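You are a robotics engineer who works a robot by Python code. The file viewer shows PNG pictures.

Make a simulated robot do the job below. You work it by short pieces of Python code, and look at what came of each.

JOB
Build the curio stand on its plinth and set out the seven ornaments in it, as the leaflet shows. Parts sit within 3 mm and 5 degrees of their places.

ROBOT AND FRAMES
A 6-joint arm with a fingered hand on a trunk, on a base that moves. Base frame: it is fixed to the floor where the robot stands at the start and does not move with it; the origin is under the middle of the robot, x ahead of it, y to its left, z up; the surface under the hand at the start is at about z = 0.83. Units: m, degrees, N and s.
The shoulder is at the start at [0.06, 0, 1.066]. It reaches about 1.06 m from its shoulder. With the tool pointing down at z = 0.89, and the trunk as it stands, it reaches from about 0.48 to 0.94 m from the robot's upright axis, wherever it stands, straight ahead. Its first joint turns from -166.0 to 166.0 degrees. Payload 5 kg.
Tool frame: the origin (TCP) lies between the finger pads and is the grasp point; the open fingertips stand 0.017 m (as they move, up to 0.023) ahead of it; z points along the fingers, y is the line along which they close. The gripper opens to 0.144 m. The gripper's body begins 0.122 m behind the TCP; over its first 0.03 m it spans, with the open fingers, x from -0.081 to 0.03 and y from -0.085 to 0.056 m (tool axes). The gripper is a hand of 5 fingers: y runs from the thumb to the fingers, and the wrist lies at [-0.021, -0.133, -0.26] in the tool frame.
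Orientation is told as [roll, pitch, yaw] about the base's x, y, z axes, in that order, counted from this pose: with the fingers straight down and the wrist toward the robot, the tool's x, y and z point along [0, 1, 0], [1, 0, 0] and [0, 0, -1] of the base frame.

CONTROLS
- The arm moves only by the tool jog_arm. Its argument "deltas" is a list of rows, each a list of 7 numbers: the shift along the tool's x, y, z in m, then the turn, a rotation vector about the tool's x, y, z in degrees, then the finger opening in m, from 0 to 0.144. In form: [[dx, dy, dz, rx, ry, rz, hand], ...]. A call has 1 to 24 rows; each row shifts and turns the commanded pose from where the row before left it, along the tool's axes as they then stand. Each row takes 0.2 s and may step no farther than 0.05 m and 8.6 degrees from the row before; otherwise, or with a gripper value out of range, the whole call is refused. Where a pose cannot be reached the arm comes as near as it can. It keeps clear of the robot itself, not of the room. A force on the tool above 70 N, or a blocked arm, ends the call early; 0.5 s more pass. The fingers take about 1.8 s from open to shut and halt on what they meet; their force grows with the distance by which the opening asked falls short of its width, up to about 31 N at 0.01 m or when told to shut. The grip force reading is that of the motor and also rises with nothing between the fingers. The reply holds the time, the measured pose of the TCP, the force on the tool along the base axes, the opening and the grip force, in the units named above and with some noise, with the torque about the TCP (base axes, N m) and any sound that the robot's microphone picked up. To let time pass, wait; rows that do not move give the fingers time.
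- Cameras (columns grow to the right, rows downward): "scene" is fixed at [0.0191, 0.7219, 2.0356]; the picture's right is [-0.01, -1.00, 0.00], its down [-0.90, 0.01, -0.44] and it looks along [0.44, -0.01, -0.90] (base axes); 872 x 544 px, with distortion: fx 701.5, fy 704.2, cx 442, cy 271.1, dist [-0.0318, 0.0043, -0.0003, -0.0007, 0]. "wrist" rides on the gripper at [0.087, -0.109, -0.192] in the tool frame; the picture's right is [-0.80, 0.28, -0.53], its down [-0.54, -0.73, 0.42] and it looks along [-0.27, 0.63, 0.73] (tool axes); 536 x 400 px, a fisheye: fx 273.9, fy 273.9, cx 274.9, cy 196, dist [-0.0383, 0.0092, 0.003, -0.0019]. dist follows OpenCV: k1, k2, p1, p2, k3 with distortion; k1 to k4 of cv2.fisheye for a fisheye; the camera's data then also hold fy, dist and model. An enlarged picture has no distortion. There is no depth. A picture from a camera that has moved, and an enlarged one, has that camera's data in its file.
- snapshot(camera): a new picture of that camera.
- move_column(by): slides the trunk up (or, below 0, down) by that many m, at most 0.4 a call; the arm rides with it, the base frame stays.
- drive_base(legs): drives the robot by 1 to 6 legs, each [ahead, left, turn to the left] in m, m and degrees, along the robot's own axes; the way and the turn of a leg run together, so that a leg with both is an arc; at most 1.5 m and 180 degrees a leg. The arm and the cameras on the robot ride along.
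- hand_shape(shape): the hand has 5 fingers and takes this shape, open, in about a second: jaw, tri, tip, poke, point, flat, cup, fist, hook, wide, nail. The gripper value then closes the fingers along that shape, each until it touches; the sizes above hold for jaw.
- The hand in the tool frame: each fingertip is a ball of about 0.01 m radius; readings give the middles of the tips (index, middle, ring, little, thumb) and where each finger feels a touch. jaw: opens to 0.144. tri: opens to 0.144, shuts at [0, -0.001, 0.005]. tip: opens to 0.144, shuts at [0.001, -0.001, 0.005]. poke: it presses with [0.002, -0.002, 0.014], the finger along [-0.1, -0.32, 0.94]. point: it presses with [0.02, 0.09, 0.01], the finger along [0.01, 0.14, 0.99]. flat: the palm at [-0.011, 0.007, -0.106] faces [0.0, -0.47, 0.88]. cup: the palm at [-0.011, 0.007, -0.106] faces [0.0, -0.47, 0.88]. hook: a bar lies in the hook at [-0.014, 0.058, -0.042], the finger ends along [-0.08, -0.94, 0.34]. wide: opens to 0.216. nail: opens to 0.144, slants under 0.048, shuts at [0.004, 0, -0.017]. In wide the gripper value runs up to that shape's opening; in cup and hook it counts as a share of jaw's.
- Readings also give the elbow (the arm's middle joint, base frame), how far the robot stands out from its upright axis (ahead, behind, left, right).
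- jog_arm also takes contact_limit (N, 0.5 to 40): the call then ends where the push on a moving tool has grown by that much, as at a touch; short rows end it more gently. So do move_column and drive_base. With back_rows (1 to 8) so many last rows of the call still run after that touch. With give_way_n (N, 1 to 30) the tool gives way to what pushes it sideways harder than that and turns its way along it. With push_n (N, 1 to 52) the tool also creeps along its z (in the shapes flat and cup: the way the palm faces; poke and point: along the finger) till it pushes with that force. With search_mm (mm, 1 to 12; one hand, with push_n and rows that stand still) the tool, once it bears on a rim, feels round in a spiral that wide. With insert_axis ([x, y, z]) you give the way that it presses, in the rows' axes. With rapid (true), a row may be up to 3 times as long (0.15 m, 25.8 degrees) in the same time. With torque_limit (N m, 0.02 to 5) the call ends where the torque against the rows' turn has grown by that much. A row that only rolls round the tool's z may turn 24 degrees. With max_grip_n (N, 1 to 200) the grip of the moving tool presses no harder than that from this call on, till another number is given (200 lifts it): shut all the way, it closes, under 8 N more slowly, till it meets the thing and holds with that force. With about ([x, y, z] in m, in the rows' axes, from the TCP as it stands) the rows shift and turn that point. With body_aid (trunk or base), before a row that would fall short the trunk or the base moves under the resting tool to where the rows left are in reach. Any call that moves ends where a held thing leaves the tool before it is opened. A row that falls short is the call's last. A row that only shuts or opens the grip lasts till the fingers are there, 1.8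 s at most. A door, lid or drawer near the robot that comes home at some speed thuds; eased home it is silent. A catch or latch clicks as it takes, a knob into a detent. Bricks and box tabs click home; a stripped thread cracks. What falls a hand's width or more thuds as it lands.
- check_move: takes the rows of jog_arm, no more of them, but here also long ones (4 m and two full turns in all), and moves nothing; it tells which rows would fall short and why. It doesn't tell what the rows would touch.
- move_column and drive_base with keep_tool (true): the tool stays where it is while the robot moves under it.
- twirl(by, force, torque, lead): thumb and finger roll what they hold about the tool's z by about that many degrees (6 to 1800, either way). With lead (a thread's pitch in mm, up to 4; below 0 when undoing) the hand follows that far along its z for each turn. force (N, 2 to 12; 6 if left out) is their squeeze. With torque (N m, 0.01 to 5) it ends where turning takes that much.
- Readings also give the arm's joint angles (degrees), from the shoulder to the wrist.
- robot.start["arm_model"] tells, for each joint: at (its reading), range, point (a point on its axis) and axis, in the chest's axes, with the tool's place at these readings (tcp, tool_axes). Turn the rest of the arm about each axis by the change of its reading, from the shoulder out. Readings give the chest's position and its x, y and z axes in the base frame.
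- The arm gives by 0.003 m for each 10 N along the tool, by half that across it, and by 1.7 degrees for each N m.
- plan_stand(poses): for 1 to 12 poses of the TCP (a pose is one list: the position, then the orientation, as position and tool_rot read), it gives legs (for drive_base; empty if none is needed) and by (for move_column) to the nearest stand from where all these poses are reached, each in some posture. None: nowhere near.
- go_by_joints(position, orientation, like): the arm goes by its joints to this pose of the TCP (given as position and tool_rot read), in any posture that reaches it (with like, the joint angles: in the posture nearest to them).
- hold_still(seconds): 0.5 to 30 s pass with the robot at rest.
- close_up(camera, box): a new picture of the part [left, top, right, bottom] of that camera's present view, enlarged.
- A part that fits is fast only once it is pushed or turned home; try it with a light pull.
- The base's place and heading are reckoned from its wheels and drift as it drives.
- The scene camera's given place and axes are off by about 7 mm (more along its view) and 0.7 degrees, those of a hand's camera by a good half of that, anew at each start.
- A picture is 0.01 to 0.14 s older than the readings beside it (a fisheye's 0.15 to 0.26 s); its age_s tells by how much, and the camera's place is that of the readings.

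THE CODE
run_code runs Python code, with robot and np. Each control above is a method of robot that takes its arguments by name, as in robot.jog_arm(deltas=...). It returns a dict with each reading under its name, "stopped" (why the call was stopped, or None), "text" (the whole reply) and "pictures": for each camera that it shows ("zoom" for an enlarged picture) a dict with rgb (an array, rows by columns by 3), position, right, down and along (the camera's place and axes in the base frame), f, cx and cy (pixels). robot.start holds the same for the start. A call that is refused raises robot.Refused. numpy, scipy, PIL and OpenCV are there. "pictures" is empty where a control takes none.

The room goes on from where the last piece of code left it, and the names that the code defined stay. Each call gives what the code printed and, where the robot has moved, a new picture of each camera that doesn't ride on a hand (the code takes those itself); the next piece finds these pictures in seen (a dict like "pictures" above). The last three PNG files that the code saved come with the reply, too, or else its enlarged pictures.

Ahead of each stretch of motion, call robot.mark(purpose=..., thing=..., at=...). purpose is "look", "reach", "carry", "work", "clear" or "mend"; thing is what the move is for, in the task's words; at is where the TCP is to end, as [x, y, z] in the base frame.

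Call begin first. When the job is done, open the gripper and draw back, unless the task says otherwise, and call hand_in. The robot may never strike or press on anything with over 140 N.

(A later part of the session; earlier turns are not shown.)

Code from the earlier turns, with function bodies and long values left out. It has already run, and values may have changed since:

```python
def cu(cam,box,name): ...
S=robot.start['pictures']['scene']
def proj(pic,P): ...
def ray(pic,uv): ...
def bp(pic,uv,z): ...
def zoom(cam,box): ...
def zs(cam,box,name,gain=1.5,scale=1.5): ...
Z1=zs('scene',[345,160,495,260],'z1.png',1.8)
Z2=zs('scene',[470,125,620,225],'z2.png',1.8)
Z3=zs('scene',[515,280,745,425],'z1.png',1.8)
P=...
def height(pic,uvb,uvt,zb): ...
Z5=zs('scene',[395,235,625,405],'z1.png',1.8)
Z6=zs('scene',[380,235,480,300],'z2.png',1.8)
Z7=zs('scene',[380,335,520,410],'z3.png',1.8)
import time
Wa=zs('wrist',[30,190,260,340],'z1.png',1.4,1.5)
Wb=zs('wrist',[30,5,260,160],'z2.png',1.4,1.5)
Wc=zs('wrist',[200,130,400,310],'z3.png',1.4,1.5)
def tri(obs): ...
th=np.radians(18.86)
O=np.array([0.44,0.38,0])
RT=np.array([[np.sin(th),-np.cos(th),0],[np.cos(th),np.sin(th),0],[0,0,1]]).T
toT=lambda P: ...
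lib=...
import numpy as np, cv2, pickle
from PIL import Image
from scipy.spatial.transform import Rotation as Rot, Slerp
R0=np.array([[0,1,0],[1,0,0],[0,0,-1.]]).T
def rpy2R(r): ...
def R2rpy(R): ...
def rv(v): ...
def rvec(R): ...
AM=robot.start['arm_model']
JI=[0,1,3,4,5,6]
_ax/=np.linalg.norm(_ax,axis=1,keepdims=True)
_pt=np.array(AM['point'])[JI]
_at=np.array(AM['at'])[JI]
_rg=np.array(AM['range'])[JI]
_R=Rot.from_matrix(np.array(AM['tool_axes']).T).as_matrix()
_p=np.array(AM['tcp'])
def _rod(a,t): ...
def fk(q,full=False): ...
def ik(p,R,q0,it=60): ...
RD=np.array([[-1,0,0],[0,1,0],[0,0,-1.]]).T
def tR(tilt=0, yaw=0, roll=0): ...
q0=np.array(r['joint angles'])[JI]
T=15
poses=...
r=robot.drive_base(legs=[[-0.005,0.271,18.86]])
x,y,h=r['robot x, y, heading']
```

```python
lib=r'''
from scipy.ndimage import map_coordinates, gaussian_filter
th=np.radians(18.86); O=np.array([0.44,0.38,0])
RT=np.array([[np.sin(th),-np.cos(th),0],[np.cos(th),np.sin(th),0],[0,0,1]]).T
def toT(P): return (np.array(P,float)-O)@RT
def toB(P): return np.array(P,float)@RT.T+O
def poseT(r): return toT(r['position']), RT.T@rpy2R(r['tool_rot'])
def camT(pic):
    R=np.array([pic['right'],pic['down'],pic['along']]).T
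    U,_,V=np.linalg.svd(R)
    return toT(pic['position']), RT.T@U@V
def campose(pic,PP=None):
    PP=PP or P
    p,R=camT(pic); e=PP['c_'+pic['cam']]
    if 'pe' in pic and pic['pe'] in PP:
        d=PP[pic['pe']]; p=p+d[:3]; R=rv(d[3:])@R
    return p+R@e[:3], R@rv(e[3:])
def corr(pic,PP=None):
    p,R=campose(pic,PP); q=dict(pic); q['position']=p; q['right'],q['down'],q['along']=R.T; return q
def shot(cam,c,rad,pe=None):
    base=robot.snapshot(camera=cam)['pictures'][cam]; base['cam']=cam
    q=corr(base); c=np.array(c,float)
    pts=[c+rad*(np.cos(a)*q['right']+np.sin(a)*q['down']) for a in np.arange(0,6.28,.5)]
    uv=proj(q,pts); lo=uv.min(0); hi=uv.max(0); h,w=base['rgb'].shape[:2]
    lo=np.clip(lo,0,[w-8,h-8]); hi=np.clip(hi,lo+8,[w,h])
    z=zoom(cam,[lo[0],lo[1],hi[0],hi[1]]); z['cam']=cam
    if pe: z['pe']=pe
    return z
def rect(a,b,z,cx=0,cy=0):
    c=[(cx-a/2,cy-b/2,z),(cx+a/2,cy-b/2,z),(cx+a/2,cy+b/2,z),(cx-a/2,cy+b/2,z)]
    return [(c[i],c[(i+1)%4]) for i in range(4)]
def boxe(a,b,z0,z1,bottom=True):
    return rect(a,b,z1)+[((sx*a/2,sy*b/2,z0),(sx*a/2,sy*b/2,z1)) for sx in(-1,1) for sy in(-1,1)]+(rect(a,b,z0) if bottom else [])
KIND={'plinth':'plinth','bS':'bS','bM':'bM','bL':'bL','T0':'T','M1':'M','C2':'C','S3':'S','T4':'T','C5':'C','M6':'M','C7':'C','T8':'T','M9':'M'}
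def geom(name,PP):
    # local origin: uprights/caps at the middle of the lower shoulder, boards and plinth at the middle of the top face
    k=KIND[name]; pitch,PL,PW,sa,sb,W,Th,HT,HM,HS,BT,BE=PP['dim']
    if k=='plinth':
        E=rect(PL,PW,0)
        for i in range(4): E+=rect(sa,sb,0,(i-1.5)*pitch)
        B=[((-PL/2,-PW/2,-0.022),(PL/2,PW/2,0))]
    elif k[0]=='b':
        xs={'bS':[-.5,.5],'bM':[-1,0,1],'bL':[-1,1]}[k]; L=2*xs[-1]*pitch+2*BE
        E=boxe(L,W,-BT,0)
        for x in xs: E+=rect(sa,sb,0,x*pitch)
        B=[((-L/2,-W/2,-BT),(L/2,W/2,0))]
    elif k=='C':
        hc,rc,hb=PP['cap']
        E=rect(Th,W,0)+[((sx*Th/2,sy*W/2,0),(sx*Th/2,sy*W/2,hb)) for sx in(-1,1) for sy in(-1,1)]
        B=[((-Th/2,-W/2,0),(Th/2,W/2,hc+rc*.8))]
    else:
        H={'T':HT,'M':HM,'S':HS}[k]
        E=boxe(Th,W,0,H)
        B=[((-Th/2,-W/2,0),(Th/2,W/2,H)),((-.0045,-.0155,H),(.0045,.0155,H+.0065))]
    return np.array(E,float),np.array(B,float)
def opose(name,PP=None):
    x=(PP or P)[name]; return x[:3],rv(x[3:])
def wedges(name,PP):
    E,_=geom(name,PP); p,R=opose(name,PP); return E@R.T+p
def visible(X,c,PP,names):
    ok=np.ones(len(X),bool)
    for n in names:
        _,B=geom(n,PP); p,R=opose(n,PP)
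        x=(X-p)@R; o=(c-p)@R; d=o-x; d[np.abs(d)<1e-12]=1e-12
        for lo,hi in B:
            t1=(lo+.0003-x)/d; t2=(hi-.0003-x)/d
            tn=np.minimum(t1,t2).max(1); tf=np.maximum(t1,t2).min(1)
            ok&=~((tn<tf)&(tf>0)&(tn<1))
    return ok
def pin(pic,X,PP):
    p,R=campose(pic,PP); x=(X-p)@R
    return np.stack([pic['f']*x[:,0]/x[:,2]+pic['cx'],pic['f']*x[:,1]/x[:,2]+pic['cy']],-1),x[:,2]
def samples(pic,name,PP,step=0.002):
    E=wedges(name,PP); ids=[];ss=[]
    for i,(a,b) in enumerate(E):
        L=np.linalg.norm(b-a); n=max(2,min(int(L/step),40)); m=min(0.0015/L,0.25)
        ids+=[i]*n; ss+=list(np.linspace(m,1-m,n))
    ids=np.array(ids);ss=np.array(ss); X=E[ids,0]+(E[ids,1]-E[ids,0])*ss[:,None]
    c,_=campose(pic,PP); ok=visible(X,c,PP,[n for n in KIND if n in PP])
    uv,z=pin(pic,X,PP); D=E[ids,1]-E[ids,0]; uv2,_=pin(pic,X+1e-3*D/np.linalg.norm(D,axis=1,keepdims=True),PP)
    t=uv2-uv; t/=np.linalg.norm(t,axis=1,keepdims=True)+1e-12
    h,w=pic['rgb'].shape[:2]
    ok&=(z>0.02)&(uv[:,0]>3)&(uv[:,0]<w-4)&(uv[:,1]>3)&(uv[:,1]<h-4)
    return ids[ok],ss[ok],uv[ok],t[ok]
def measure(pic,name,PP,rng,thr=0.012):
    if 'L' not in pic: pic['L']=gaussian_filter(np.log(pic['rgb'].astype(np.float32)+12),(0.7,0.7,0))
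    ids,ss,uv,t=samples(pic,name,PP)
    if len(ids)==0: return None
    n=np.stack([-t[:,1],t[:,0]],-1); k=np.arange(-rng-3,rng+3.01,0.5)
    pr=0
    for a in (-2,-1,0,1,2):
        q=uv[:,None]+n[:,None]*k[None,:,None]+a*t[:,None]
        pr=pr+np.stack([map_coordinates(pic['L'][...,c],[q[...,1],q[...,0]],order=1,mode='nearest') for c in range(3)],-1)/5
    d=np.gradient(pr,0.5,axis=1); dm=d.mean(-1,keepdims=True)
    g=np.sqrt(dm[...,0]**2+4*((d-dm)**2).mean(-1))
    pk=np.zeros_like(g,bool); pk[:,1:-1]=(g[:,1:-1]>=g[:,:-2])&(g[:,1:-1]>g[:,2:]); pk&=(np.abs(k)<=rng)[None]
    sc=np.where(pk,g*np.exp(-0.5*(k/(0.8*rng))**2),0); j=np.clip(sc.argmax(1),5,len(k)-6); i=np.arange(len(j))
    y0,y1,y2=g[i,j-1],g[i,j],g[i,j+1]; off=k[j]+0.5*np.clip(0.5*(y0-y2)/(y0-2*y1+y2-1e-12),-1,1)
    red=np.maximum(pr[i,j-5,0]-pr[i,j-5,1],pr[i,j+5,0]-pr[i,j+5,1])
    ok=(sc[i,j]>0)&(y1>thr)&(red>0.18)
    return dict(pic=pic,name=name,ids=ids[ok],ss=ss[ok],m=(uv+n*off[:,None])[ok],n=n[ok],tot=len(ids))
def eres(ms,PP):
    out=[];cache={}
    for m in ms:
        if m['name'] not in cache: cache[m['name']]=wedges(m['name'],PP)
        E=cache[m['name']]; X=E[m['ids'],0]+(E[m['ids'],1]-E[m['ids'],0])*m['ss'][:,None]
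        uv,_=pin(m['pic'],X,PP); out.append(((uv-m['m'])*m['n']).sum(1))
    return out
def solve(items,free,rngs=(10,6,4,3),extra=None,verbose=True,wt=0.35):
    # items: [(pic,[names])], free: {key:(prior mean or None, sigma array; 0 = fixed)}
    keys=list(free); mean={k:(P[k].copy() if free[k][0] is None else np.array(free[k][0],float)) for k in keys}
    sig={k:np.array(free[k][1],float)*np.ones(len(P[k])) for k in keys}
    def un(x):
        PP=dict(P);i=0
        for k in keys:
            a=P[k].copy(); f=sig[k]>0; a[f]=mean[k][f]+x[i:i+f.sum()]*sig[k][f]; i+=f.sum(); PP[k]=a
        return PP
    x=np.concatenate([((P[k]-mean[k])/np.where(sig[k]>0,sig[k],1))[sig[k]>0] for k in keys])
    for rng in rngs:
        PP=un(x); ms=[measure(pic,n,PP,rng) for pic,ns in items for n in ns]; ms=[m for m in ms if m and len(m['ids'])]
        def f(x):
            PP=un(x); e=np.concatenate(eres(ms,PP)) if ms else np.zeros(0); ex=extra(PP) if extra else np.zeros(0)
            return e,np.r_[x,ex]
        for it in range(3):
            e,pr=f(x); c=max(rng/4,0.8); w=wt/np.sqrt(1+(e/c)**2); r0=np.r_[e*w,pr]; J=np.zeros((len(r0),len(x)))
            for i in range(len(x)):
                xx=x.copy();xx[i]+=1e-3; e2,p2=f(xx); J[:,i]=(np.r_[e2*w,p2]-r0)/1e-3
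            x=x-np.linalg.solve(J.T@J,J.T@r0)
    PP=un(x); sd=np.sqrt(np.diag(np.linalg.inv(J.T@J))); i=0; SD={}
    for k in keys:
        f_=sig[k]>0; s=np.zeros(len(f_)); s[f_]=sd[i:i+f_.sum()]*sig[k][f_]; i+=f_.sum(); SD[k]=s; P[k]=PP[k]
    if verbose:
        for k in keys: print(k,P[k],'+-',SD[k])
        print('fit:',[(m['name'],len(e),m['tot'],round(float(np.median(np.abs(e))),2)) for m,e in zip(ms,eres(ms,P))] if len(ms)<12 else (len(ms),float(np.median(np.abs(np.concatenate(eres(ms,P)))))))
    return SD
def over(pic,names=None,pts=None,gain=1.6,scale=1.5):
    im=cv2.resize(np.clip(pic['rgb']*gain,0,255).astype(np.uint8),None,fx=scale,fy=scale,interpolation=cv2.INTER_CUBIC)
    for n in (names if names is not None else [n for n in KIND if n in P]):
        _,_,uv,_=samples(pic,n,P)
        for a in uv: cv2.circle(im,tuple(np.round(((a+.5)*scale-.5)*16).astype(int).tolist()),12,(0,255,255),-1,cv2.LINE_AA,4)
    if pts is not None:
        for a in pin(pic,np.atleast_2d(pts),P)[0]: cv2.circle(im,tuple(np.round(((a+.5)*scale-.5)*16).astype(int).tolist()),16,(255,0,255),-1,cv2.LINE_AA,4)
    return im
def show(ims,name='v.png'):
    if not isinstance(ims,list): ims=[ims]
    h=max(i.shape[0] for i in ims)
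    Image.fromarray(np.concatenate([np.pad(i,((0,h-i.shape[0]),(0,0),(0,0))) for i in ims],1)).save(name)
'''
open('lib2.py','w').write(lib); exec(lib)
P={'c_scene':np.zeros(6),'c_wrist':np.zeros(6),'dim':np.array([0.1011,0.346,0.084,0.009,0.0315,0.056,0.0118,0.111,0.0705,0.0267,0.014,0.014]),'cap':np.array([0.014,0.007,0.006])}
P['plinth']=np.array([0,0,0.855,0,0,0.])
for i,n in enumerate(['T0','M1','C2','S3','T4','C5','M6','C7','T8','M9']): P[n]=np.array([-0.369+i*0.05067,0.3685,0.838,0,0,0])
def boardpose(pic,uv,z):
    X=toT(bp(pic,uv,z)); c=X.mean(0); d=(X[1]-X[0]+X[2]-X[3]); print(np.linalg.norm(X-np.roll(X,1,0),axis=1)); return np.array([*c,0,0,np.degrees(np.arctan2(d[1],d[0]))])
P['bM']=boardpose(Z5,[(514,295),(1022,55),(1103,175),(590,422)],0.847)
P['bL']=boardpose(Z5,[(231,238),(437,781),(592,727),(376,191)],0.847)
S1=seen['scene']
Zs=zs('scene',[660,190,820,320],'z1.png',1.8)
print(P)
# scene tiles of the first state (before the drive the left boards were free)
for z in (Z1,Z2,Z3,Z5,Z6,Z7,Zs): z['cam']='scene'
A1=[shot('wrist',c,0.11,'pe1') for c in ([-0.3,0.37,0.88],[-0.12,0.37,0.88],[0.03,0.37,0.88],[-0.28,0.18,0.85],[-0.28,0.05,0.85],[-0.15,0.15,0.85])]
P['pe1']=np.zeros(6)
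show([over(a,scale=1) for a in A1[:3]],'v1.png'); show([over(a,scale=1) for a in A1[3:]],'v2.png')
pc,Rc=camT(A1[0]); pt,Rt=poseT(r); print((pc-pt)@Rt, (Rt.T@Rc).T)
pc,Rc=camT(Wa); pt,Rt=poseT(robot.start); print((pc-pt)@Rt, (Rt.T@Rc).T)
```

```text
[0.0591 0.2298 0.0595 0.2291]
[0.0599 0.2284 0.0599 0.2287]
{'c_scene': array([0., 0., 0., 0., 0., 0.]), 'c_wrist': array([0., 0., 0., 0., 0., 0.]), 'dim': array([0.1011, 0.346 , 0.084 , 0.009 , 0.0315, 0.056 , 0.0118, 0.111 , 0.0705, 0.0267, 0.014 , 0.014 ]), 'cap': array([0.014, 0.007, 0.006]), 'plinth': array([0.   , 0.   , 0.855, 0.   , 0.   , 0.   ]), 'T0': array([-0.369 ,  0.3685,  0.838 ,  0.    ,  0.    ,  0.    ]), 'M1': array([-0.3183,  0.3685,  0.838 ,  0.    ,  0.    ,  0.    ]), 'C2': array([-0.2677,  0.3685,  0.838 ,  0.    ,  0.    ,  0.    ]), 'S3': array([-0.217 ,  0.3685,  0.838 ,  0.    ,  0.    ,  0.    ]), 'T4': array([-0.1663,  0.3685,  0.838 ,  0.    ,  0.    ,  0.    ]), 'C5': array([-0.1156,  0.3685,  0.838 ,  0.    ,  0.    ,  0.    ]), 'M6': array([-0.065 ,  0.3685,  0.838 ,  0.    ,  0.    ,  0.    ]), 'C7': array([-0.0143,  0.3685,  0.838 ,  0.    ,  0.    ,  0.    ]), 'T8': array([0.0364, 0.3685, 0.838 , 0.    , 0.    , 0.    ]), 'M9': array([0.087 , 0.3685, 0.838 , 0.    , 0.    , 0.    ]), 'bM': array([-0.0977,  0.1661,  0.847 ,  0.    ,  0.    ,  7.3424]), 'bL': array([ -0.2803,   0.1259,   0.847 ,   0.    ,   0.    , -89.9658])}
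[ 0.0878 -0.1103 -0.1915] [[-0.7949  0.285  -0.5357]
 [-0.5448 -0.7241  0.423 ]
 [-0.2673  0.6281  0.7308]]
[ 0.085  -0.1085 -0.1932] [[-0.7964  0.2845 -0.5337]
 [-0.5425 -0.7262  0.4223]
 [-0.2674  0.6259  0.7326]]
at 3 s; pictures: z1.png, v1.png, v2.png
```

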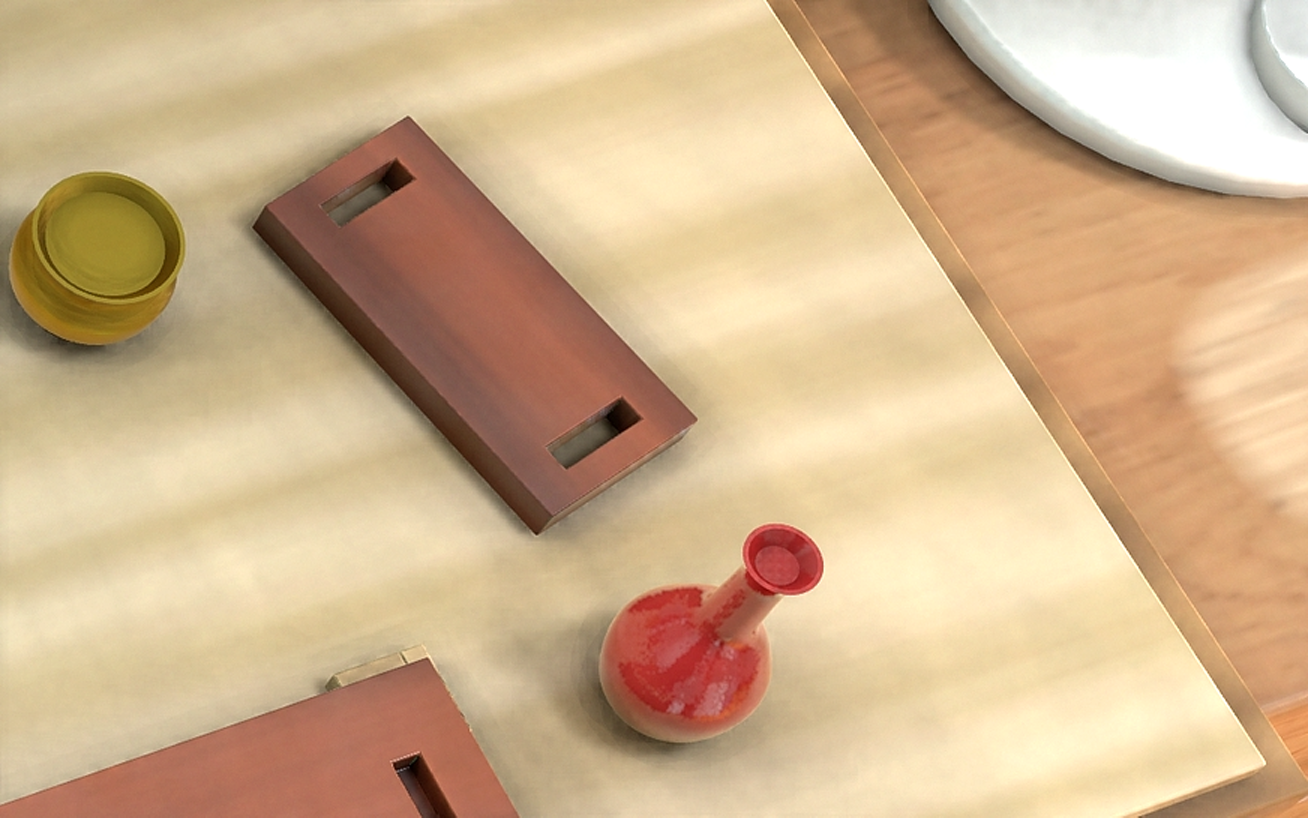

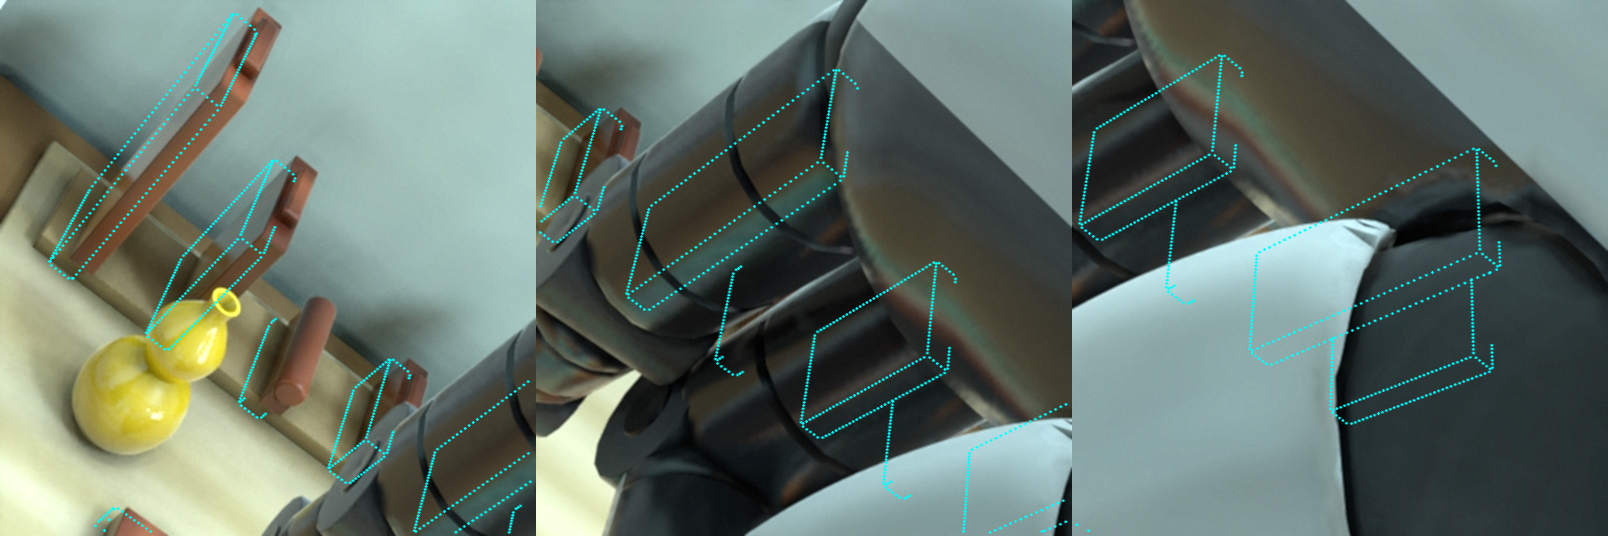

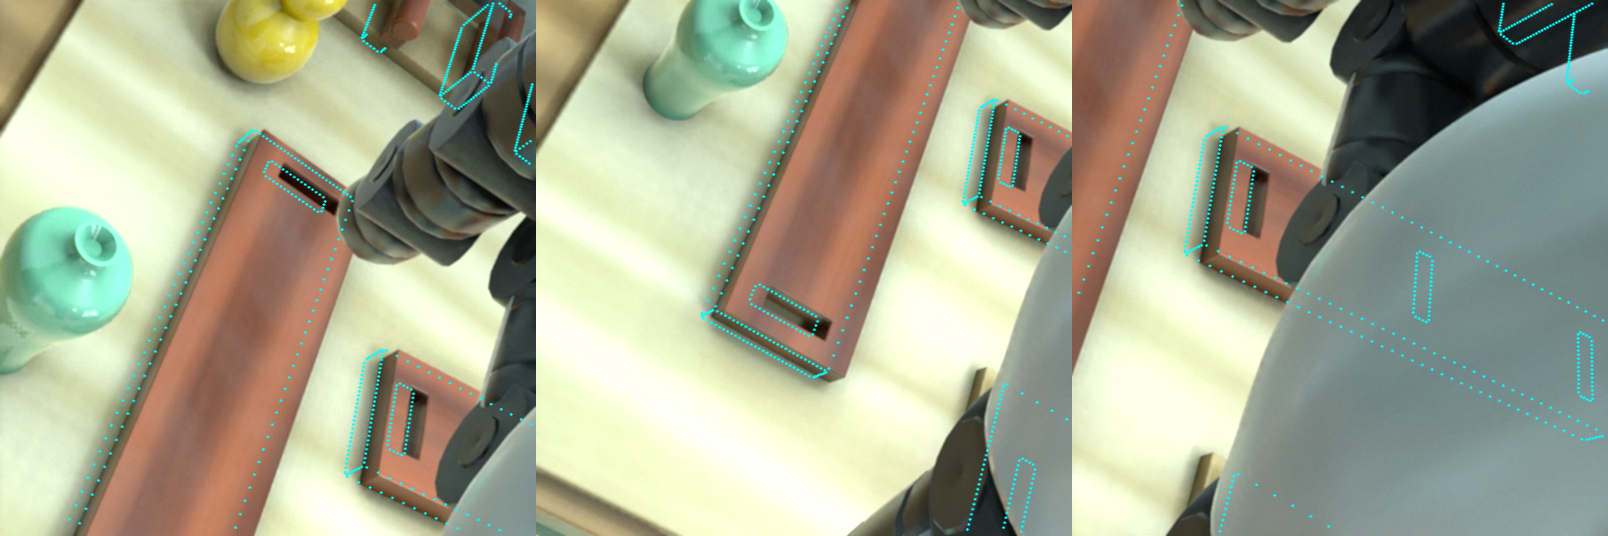

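```python
lib=open('lib2.py').read().replace("pitch,PL,PW,sa,sb,W,Th,HT,HM,HS,BT,BE=PP['dim']","pitch,PL,PW,sa,sb,W,Th,HT,HM,HS,BT,BE,BW=PP['dim']").replace("E=boxe(L,W,-BT,0)","E=boxe(L,BW,-BT,0)").replace("B=[((-L/2,-W/2,-BT),(L/2,W/2,0))]","B=[((-L/2,-BW/2,-BT),(L/2,BW/2,0))]")
open('lib2.py','w').write(lib); exec(lib)
P['dim']=np.r_[P['dim'],0.0595]
P['bS']=boardpose(Zs,[(267,205),(551,517),(697,418),(409,116)],0.847)
def unscale(z,s=1.5):
    q=dict(z); q['rgb']=cv2.resize(z['rgb'],None,fx=1/s,fy=1/s,interpolation=cv2.INTER_AREA); q['f']=z['f']/s; q['cx']=(z['cx']+.5)/s-.5; q['cy']=(z['cy']+.5)/s-.5; return q
Sz=[unscale(z) for z in (Z1,Z2,Z3,Z5,Z6,Z7,Zs)]
Sz+= [shot('scene',c,0.08) for c in ([0.1,0,0.855],[-0.05,0.17,0.85])]
ups=['T0','M1','S3','T4','M6','T8','M9']; caps=['C2','C5','C7']; boards=['bS','bM','bL']
itS=[(Sz[0],['T0','M1','S3','T4']),(Sz[1],['T4','M6','T8','M9']),(Sz[2],['plinth','bM']),(Sz[3],['plinth','bM','bL']),(Sz[4],['bL']),(Sz[5],['bL']),(Sz[6],['bS','plinth']),(Sz[7],['plinth']),(Sz[8],['bM'])]
fr={'dim':(None,0.002)}
for n in ups+boards+['plinth']: fr[n]=(None,[.003,.003,0,0,0,2])
t0=time.time(); solve(itS,fr,rngs=(6,4,3)); print(time.time()-t0)
show(over(Sz[0]),'v1.png'); show(over(Sz[3]),'v2.png')
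```

```text
[0.0591 0.1284 0.0604 0.1278]
dim [0.1009 0.3474 0.0842 0.0093 0.0313 0.0558 0.0115 0.1113 0.0704 0.0267 0.014  0.0137 0.0598] +- [0.0001 0.0002 0.0002 0.0001 0.0002 0.0002 0.0001 0.0004 0.0004 0.0008 0.0003 0.0001 0.0001]
T0 [-0.3691  0.369   0.838   0.      0.     -0.0403] +- [0.0001 0.0004 0.     0.     0.     0.2569]
M1 [-0.3184  0.3692  0.838   0.      0.     -0.0618] +- [0.0001 0.0004 0.     0.     0.     0.253 ]
S3 [-0.2174  0.3686  0.838   0.      0.      0.2982] +- [0.0002 0.0004 0.     0.     0.     0.3641]
T4 [-0.1667  0.3691  0.838   0.      0.      0.4605] +- [0.0001 0.0003 0.     0.     0.     0.2601]
M6 [-0.0654  0.369   0.838   0.      0.      0.3208] +- [0.0002 0.0003 0.     0.     0.     0.2955]
T8 [0.0358 0.3689 0.838  0.     0.     0.3657] +- [0.0002 0.0003 0.     0.     0.     0.3195]
M9 [0.0864 0.369  0.838  0.     0.     0.4215] +- [0.0002 0.0003 0.     0.     0.     0.3492]
bS [  0.2501   0.1421   0.847    0.       0.     -76.2667] +- [0.0001 0.0001 0.     0.     0.     0.1788]
bM [-0.0974  0.1661  0.847   0.      0.      7.4469] +- [0.0001 0.0001 0.     0.     0.     0.0621]
bL [ -0.28     0.1259   0.847    0.       0.     -89.9421] +- [0.0001 0.0001 0.     0.     0.     0.0565]
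plinth [ 0.0002 -0.0002  0.855   0.      0.     -0.0032] +- [0.0001 0.0001 0.     0.     0.     0.0456]
fit: (19, 0.3014991641961123)
2.986982822418213
at 3 s; pictures: v1.png, v2.png
```

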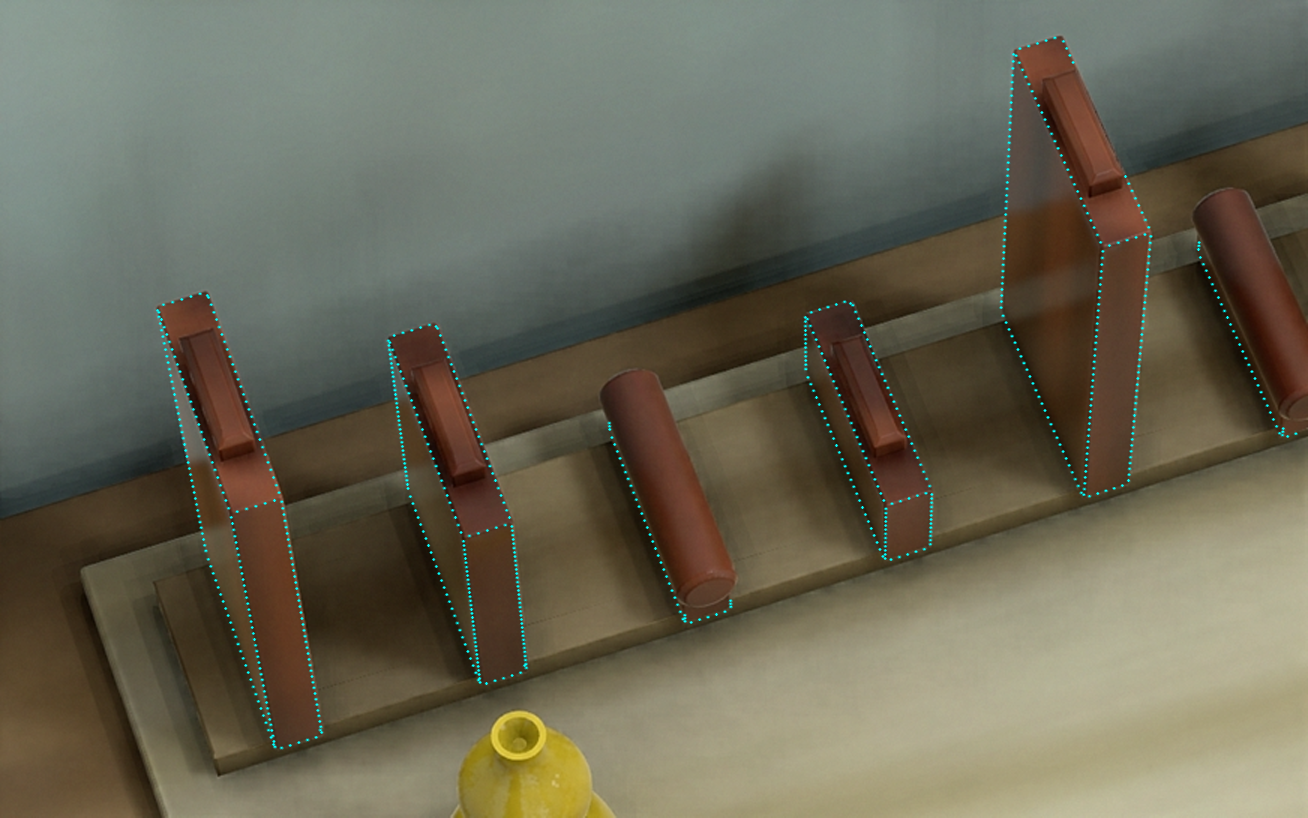

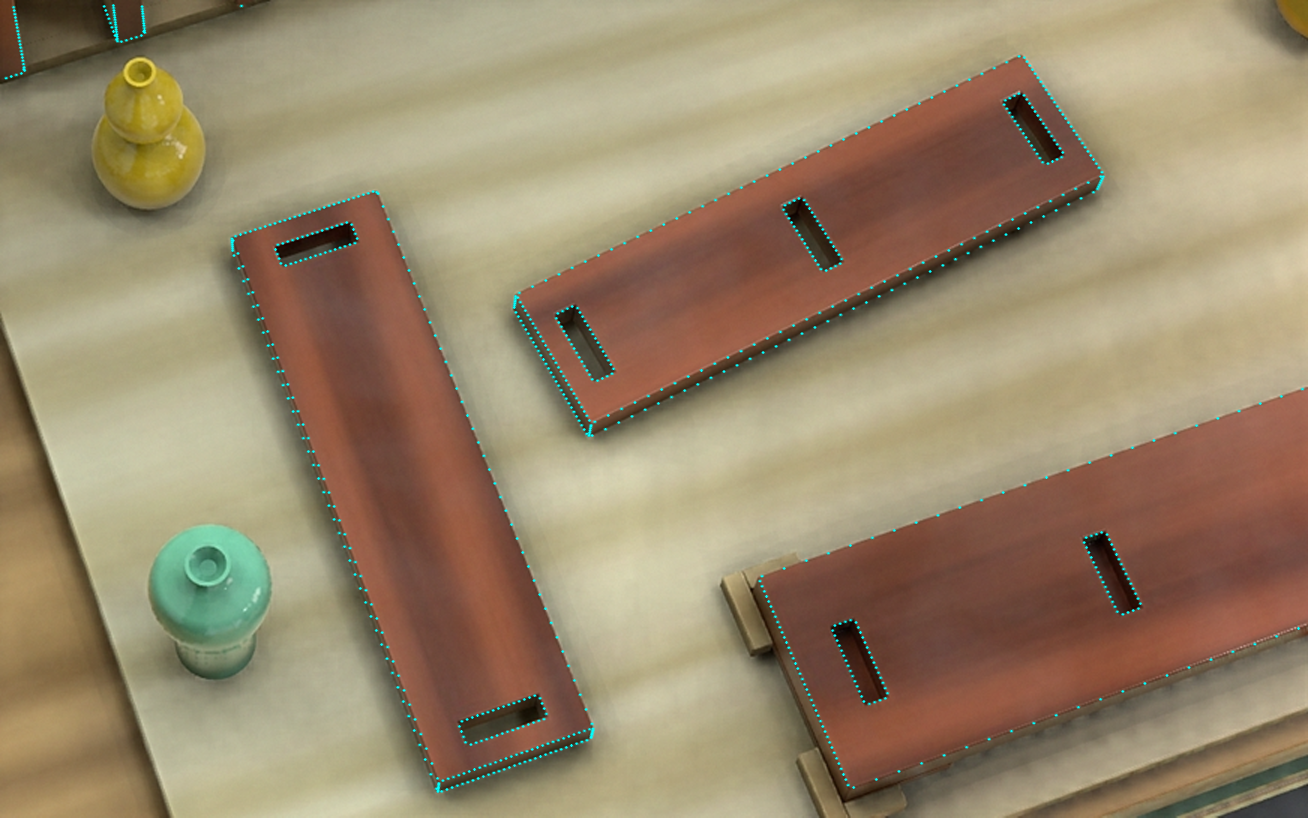

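```python
Wz=[unscale(z) for z in (Wa,Wb,Wc)]
for z in Wz: z['cam']='wrist'; z['pe']='pe0'
P['pe0']=np.zeros(6); P['pe1']=np.array([-0.008,0,0,0,0,0.])
it0=[(Wz[0],['plinth','bM']),(Wz[1],['bL','bM','T0','M1','T4','M6','T8','M9']),(Wz[2],['bS','plinth'])]
it1=[(A1[0],['T0','M1']),(A1[3],['bL','bM']),(A1[4],['bL','bM'])]
solve(it0,{'pe0':(None,[.005]*3+[.5]*3)},rngs=(8,5,3))
solve(it1,{'pe1':(None,[.005]*3+[.5]*3)},rngs=(14,10,6,4,3))
def tie(PP):
    e=[]
    for n in ups[1:]: e+=[(PP[n][2]-PP['T0'][2])/1e-4]
    for n in boards[1:]: e+=[(PP[n][2]-PP['bS'][2])/1e-4]
    d=PP['dim']; e+=[(d[8]+d[10]+d[9]-d[7])/2e-4]
    return np.array(e)
fr={'dim':(None,0.002),'c_scene':(np.zeros(6),[.007,.007,.012,.7,.7,.7]),'c_wrist':(np.zeros(6),[.004]*3+[.4]*3),'pe0':(np.zeros(6),[.005,.005,.002,.1,.1,.4]),'pe1':(np.zeros(6),[.001]*3+[.1]*3)}
for n in ups+boards+['plinth']: fr[n]=(None,[.02,.02,.02,0,0,2])
t0=time.time(); solve(itS+it0+it1,fr,rngs=(4,3,3),extra=tie); print(time.time()-t0)
show([over(a,scale=1) for a in (A1[0],A1[3],A1[4])],'v1.png'); show([over(a,scale=1) for a in Wz],'v2.png')
```

```text
pe0 [ 0.0005  0.0039 -0.0043 -0.3936 -0.1088  0.5296] +- [0.0007 0.0008 0.0006 0.1127 0.0732 0.036 ]
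fit: (12, 0.5320821724287206)
pe1 [-0.0073  0.0023 -0.0045 -0.3313 -0.5103  0.1943] +- [0.001  0.0012 0.0018 0.1879 0.1124 0.0725]
fit: [('T0', 146, 217, 0.52), ('M1', 84, 184, 0.64), ('bL', 119, 172, 0.59), ('bM', 100, 143, 0.55), ('bL', 130, 206, 0.24), ('bM', 97, 137, 0.44)]
dim [0.1009 0.3468 0.0842 0.0092 0.0313 0.0558 0.0115 0.111  0.0704 0.0268 0.0138 0.014  0.0599] +- [0.0004 0.0014 0.0004 0.0001 0.0002 0.0003 0.0001 0.0006 0.0005 0.0005 0.0003 0.0001 0.0003]
c_scene [ 0.0042 -0.0005 -0.0032  0.1152 -0.0966  0.1388] +- [0.0033 0.0037 0.0047 0.1233 0.1203 0.2351]
c_wrist [-0.0027 -0.0013  0.002   0.0485  0.0054 -0.2232] +- [0.0031 0.0031 0.0032 0.1862 0.1479 0.2032]
pe0 [ 0.0046 -0.0006 -0.0004  0.0418  0.0287  0.3018] +- [0.0022 0.0023 0.0012 0.0879 0.0854 0.1208]
pe1 [-0.0003  0.0001 -0.0001 -0.0315 -0.0487 -0.0073] +- [0.001  0.001  0.0009 0.0894 0.085  0.0955]
T0 [-0.3664  0.3693  0.8439  0.      0.     -0.2089] +- [0.0037 0.0036 0.0037 0.     0.     0.3372]
M1 [-0.316   0.3692  0.8439  0.      0.     -0.1969] +- [0.0037 0.0036 0.0037 0.     0.     0.3399]
S3 [-0.2152  0.3684  0.8439  0.      0.      0.2265] +- [0.0038 0.0036 0.0037 0.     0.     0.4395]
T4 [-0.1645  0.3687  0.8439  0.      0.      0.3948] +- [0.0038 0.0037 0.0037 0.     0.     0.3566]
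M6 [-0.0635  0.3683  0.844   0.      0.      0.2268] +- [0.0039 0.0038 0.0037 0.     0.     0.3807]
T8 [0.0376 0.368  0.844  0.     0.     0.3523] +- [0.004  0.004  0.0037 0.     0.     0.4002]
M9 [0.088  0.368  0.844  0.     0.     0.2041] +- [0.0041 0.0041 0.0037 0.     0.     0.429 ]
bS [  0.2531   0.1425   0.8487   0.       0.     -76.4779] +- [0.004  0.0042 0.0036 0.     0.     0.3086]
bM [-0.0946  0.1673  0.8487  0.      0.      7.3313] +- [0.0034 0.0035 0.0036 0.     0.     0.2672]
bL [ -0.2775   0.1274   0.8487   0.       0.     -90.0269] +- [0.0032 0.0033 0.0036 0.     0.     0.2644]
plinth [ 0.0017 -0.0003  0.8593  0.      0.     -0.1137] +- [0.0033 0.0035 0.0036 0.     0.     0.2638]
fit: (37, 0.2890521853532819)
6.984329700469971
at 3 s; pictures: v1.png, v2.png
```

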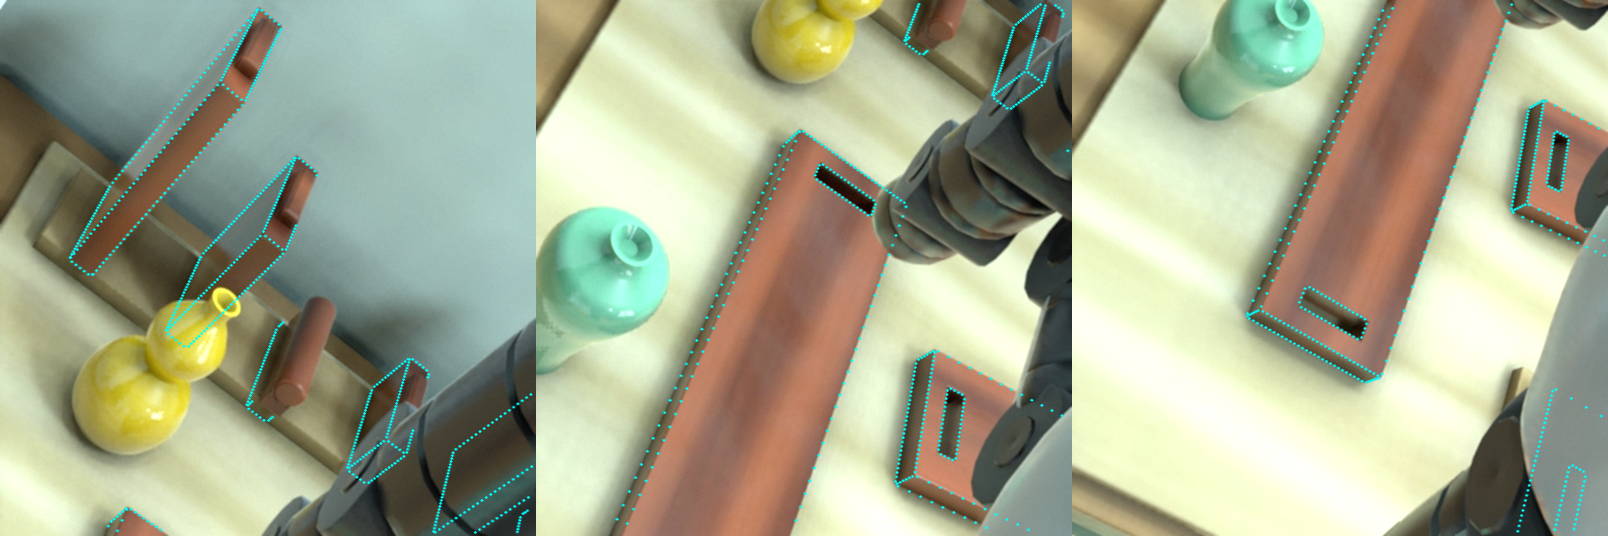

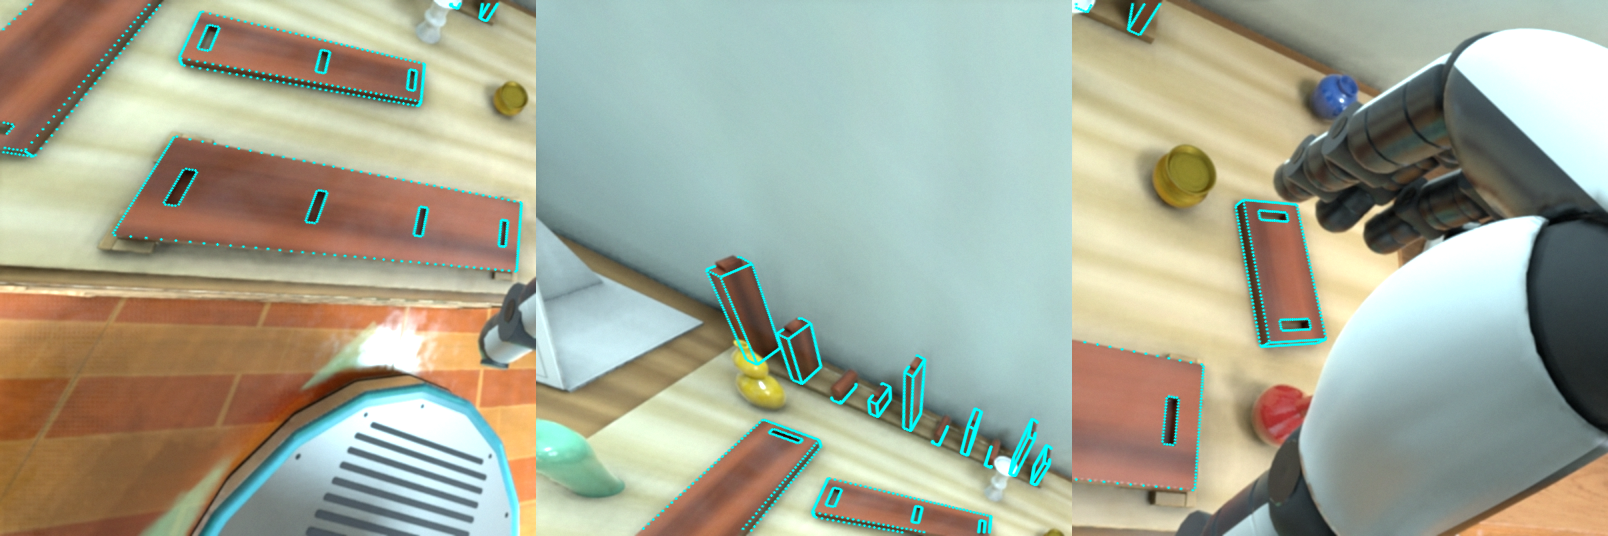

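```python
lib=r'''
ST={}
def brief(r):
    p,R=poseT(r); f=np.array(r['contact_force'])@RT
    print('t=%.1f'%r['clock'],'stop:',r['stopped'],'| p',p,'F',np.round(f,1),'open',r['opening'],'grip',r['gripper_force'],'tips',r['fingertips'][0],r['fingertips'][4],'q',r['joint angles'])
    known=('clock','position','tool_rot','contact_force','torque','opening','gripper_force','shape','fingertips','joint','elbow','trunk','robot x','stands','chest')
    for l in r['text'].split('\n'):
        if not l.startswith(known): print('   >',l)
def mark(purpose,thing,at): robot.mark(purpose=purpose,thing=thing,at=[round(float(x),4) for x in toB(at)])
def path(start,wps,v=0.04,w=7.0,blend=0.04,ease=True,nmin=1):
    # dense polyline with rounded corners, then equal-time rows with ease in and out
    pts=[start]+list(wps); ps=np.array([p for p,_ in pts],float); Rs=Rot.from_matrix([R for _,R in pts])
    L=np.array([max(np.linalg.norm(ps[i+1]-ps[i]),(Rs[i].inv()*Rs[i+1]).magnitude()*57.3/w*v,1e-6) for i in range(len(ps)-1)]); s=np.r_[0,np.cumsum(L)]
    sl=Slerp(s,Rs)
    def lin(x): return np.array([np.interp(x,s,ps[:,k]) for k in range(3)])
    def pos(x):
        for i in range(1,len(s)-1):
            b=min(blend,L[i-1]/2,L[i]/2)
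            if abs(x-s[i])<b:
                t=(x-s[i]+b)/(2*b); return (1-t)**2*lin(s[i]-b)+2*t*(1-t)*ps[i]+t*t*lin(s[i]+b)
        return lin(x)
    n=max(nmin,1)
    while True:
        sp=np.ones(n)
        if ease:
            for k,f in enumerate((0.3,0.65)):
                if k<n: sp[k]=min(sp[k],f); sp[n-1-k]=min(sp[n-1-k],f)
        if sp.sum()*v>=s[-1]: break
        n+=1
    xs=np.cumsum(sp)/sp.sum()*s[-1]
    return [(pos(x),sl(min(x,s[-1])).as_matrix()) for x in xs]
def rows(start,seq,op):
    out=[];p,R=start; op=np.ones(len(seq))*op
    for (p2,R2),o in zip(seq,op):
        out.append([*map(float,(p2-p)@R),*map(float,rvec(R.T@R2)),float(o)]); p,R=p2,R2
    return out
def run(seq,op,check=False,**kw):
    rw=rows(ST['pose'],seq,op)
    if check:
        print(len(rw),robot.check_move(deltas=rw[:24])['text']); return
    for i in range(0,len(rw),24):
        r=robot.jog_arm(deltas=rw[i:i+24],**kw); ST['r']=r
        if r['stopped']: break
    ST['op']=rw[-1][6]
    if r['stopped'] or 'push_n' in kw or 'give_way_n' in kw:
        p,R=poseT(r); ST['pose']=(p+ST['bias'],seq[-1][1] if np.linalg.norm(rvec(R.T@seq[-1][1]))<1.5 else R)
    else:
        ST['pose']=seq[-1]; ST['bias']=seq[-1][0]-poseT(r)[0]
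    brief(r); return r
def go(wps,op=None,check=False,v=0.04,w=7.0,blend=0.04,ease=True,nmin=1,**kw):
    seq=path(ST['pose'],wps,v,w,blend,ease,nmin)
    return run(seq,ST['op'] if op is None else op,check,**kw)
def grip(op,**kw): return run([ST['pose']],op,**kw)
RD=np.array([[-1,0,0],[0,1,0],[0,0,-1.]]).T
def tR(tilt=0,yaw=0,roll=0): return rv([0,0,yaw])@RD@rv([-tilt,0,0])@rv([0,roll,0])
V=lambda *a: np.array(a,float)
LOG=[]
def look(items,tag=None):
    # wrist shots at this pose; items: [(centre,radius,[names])]
    k='pe%d'%(len(LOG)+2); P[k]=ST.get('pe',np.zeros(6)).copy()
    it=[(shot('wrist',c,rad,k),ns) for c,rad,ns in items]
    LOG.append(dict(k=k,it=it,r=ST['r'],cmd=ST['pose'],tag=tag))
    pc,Rc=camT(it[0][0]); pt,Rt=poseT(ST['r']); print(k,'cam in tool',(pc-pt)@Rt,'cam in cmd',(pc-ST['pose'][0])@ST['pose'][1])
    return k,it
'''
open('lib3.py','w').write(lib); exec(lib)
for i,n in ((2,'C2'),(5,'C5'),(7,'C7')): P[n]=P['T0']+(P['M9']-P['T0'])*i/9; P[n][3:]=0
mark('reach','tall upright',[-0.366,0.369,0.94])
r=robot.move_column(by=-0.2,keep_tool=True); brief(r); print(r['chest position'],r['trunk travel left (down, up)'])
ST.update(pose=poseT(r),op=0.14,bias=np.zeros(3),r=r)
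go([(V(-0.366,0.30,1.02),tR(12))],0.070,check=True)
r=go([(V(-0.366,0.30,1.02),tR(12))],0.070); print(r['stands out'],r['robot x, y, heading'],r['chest position'],r['fingertips'])
k,it=look([([-0.34,0.37,0.90],0.085,['T0','M1']),([-0.28,0.2,0.85],0.07,['bL'])])
show([over(a,scale=1.4) for a,_ in it],'v1.png')
Wn=robot.snapshot(camera='wrist')['pictures']['wrist']; Image.fromarray(Wn['rgb']).resize((1072,800),Image.LANCZOS).save('w.png')
```

```text
t=6.4 stop: None | p [-0.348  -0.0479  1.0901] F [ 0.1  0.7 -0.2] open 0.1401 grip 0.0 tips [-0.0005, 0.0756, 0.0058] [-0.0002, -0.0827, 0.0027] q [-47.4, -8.8, 0.0, 86.0, -54.5, 92.3, 19.8]
[-0.0461, 0.2688, 0.8673] [-0.275, 0.315]
11 every row is in reach
fingertips at the last pose, as now bent (base frame): [[0.677, 0.847, 1.031], [0.592, 0.804, 1.084], [0.592, 0.781, 1.096], [0.595, 0.764, 1.105], [0.53, 0.796, 1.0]]
t=9.7 stop: None | p [-0.3649  0.2994  1.0194] F [-0.5  0.5 -0.6] open 0.0686 grip 0.1 tips [-0.0003, 0.0448, 0.006] [-0.0005, -0.0467, 0.0041] q [-28.1, 33.3, 0.0, 47.1, -43.3, 66.8, 15.2]
[0.862, 0.319, 0.422, 0.319] [-0.0423, 0.2681, 18.6] [-0.0463, 0.2695, 0.8663] [[-0.0003, 0.0448, 0.006], [-0.0128, -0.0048, -0.0674], [-0.0354, -0.0096, -0.0795], [-0.0523, -0.0117, -0.087], [-0.0005, -0.0467, 0.0041]]
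pe2 cam in tool [ 0.0877 -0.1066 -0.1933] cam in cmd [ 0.0874 -0.1065 -0.1929]
at 10 s; pictures: scene, v1.png, w.png
```

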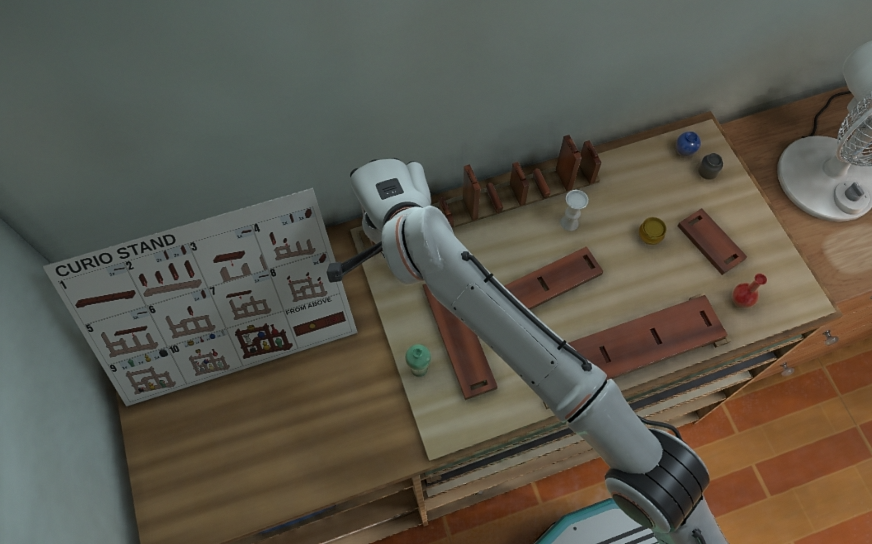

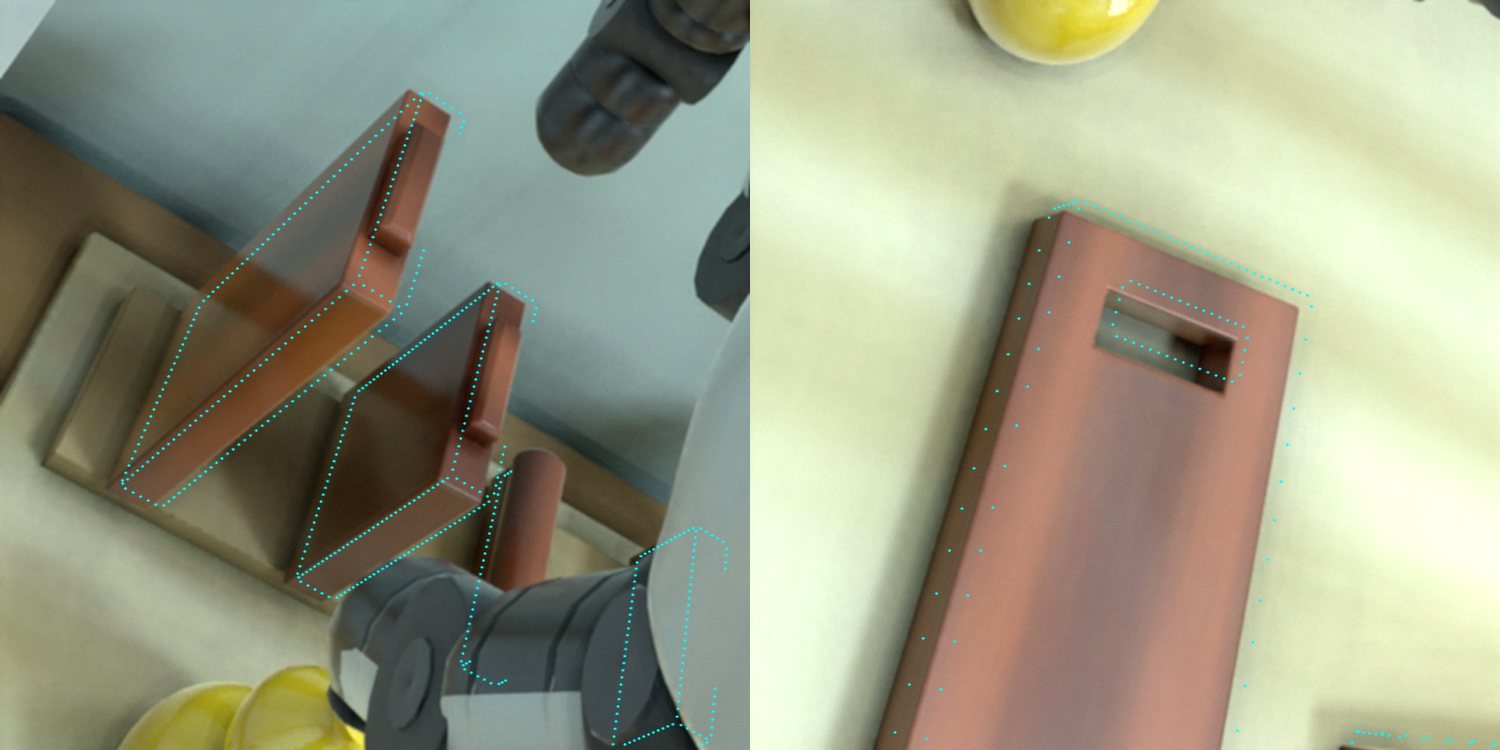

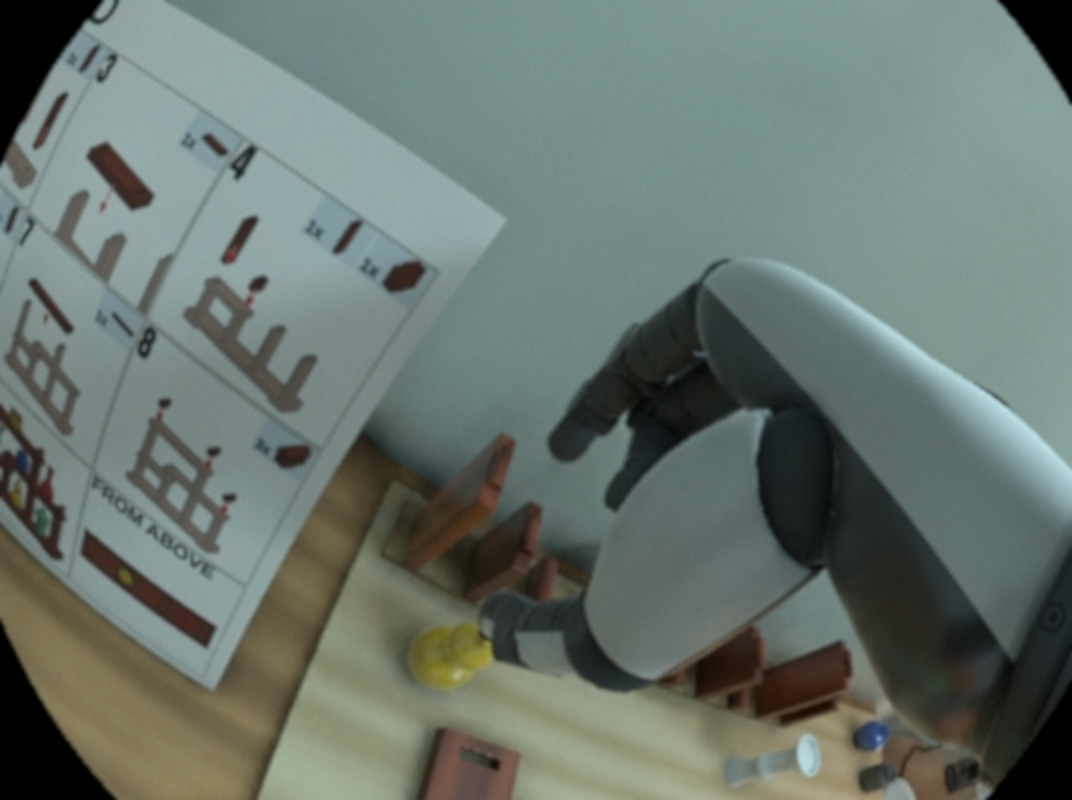

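```python
solve(it,{k:(None,[.004]*3+[.4]*3)},rngs=(12,8,5,3))
it2=it
Wn['cam']='wrist'; Wn['pe']=k; S['cam']='scene'
print('leaflet top right',tri([(corr(S),(313,188)),(corr(Wn),(253.7,109.7))]),'bottom right',tri([(corr(S),(357,334)),(corr(Wn),(106.5,345))]))
def ortho(pic,plane,a,b,res=0.0003):
    A=np.arange(a[0],a[1],res);B=np.arange(b[1],b[0],-res); AA,BB=np.meshgrid(A,B)
    X=plane(AA.ravel(),BB.ravel()); uv=proj(corr(pic),X).astype(np.float32).reshape(*AA.shape,2)
    return cv2.remap(np.clip(pic['rgb']*1.7,0,255).astype(np.uint8),uv[...,0],uv[...,1],cv2.INTER_CUBIC)
pl=lambda u,v: np.stack([u,v,0*u+0.83],-1)
Wq=shot('wrist',[-0.41,0.43,0.83],0.06,k)
ims=[ortho(p_,pl,(-0.43,-0.38),(0.38,0.50),0.0002) for p_ in (Sz[0],A1[0],Wq,Wz[1])]
for im in ims:
    for j in range(0,600,50): cv2.line(im,(0,j),(12,j),(255,0,0),1); cv2.putText(im,'%.2f'%(0.5-j*0.0002),(14,j+4),0,0.4,(255,255,0))
show(ims,'v1.png')
for p_ in (Sz[0],A1[0],Wq,Wz[1]): print(campose(p_)[0])
F1=shot('wrist',ST['pose'][0]+V(0,0.0,0.01),0.075,k)
pt,Rt=poseT(ST['r']); tips=pt+np.array(ST['r']['fingertips'])@Rt.T
show(over(F1,[],tips[[0,4]],gain=2.2,scale=2),'v2.png')
```

```text
pe2 [ 0.0032  0.0032 -0.0002 -0.0305  0.0207 -0.1232] +- [0.0008 0.0013 0.0006 0.1958 0.1221 0.1045]
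fit: [('T0', 136, 200, 0.7), ('M1', 102, 184, 0.68), ('bL', 96, 111, 0.18)]
leaflet top right (array([-0.4474,  0.3503,  1.0945]), array([0.0001, 0.0001])) bottom right (array([-0.4504,  0.1998,  0.822 ]), array([0.0005, 0.0005]))
[-0.456  -0.2901  2.0387]
[-0.4377 -0.1549  1.279 ]
[-0.4525  0.1608  1.1842]
[-0.035  -0.0913  1.2792]
at 10 s; pictures: v1.png, v2.png
```

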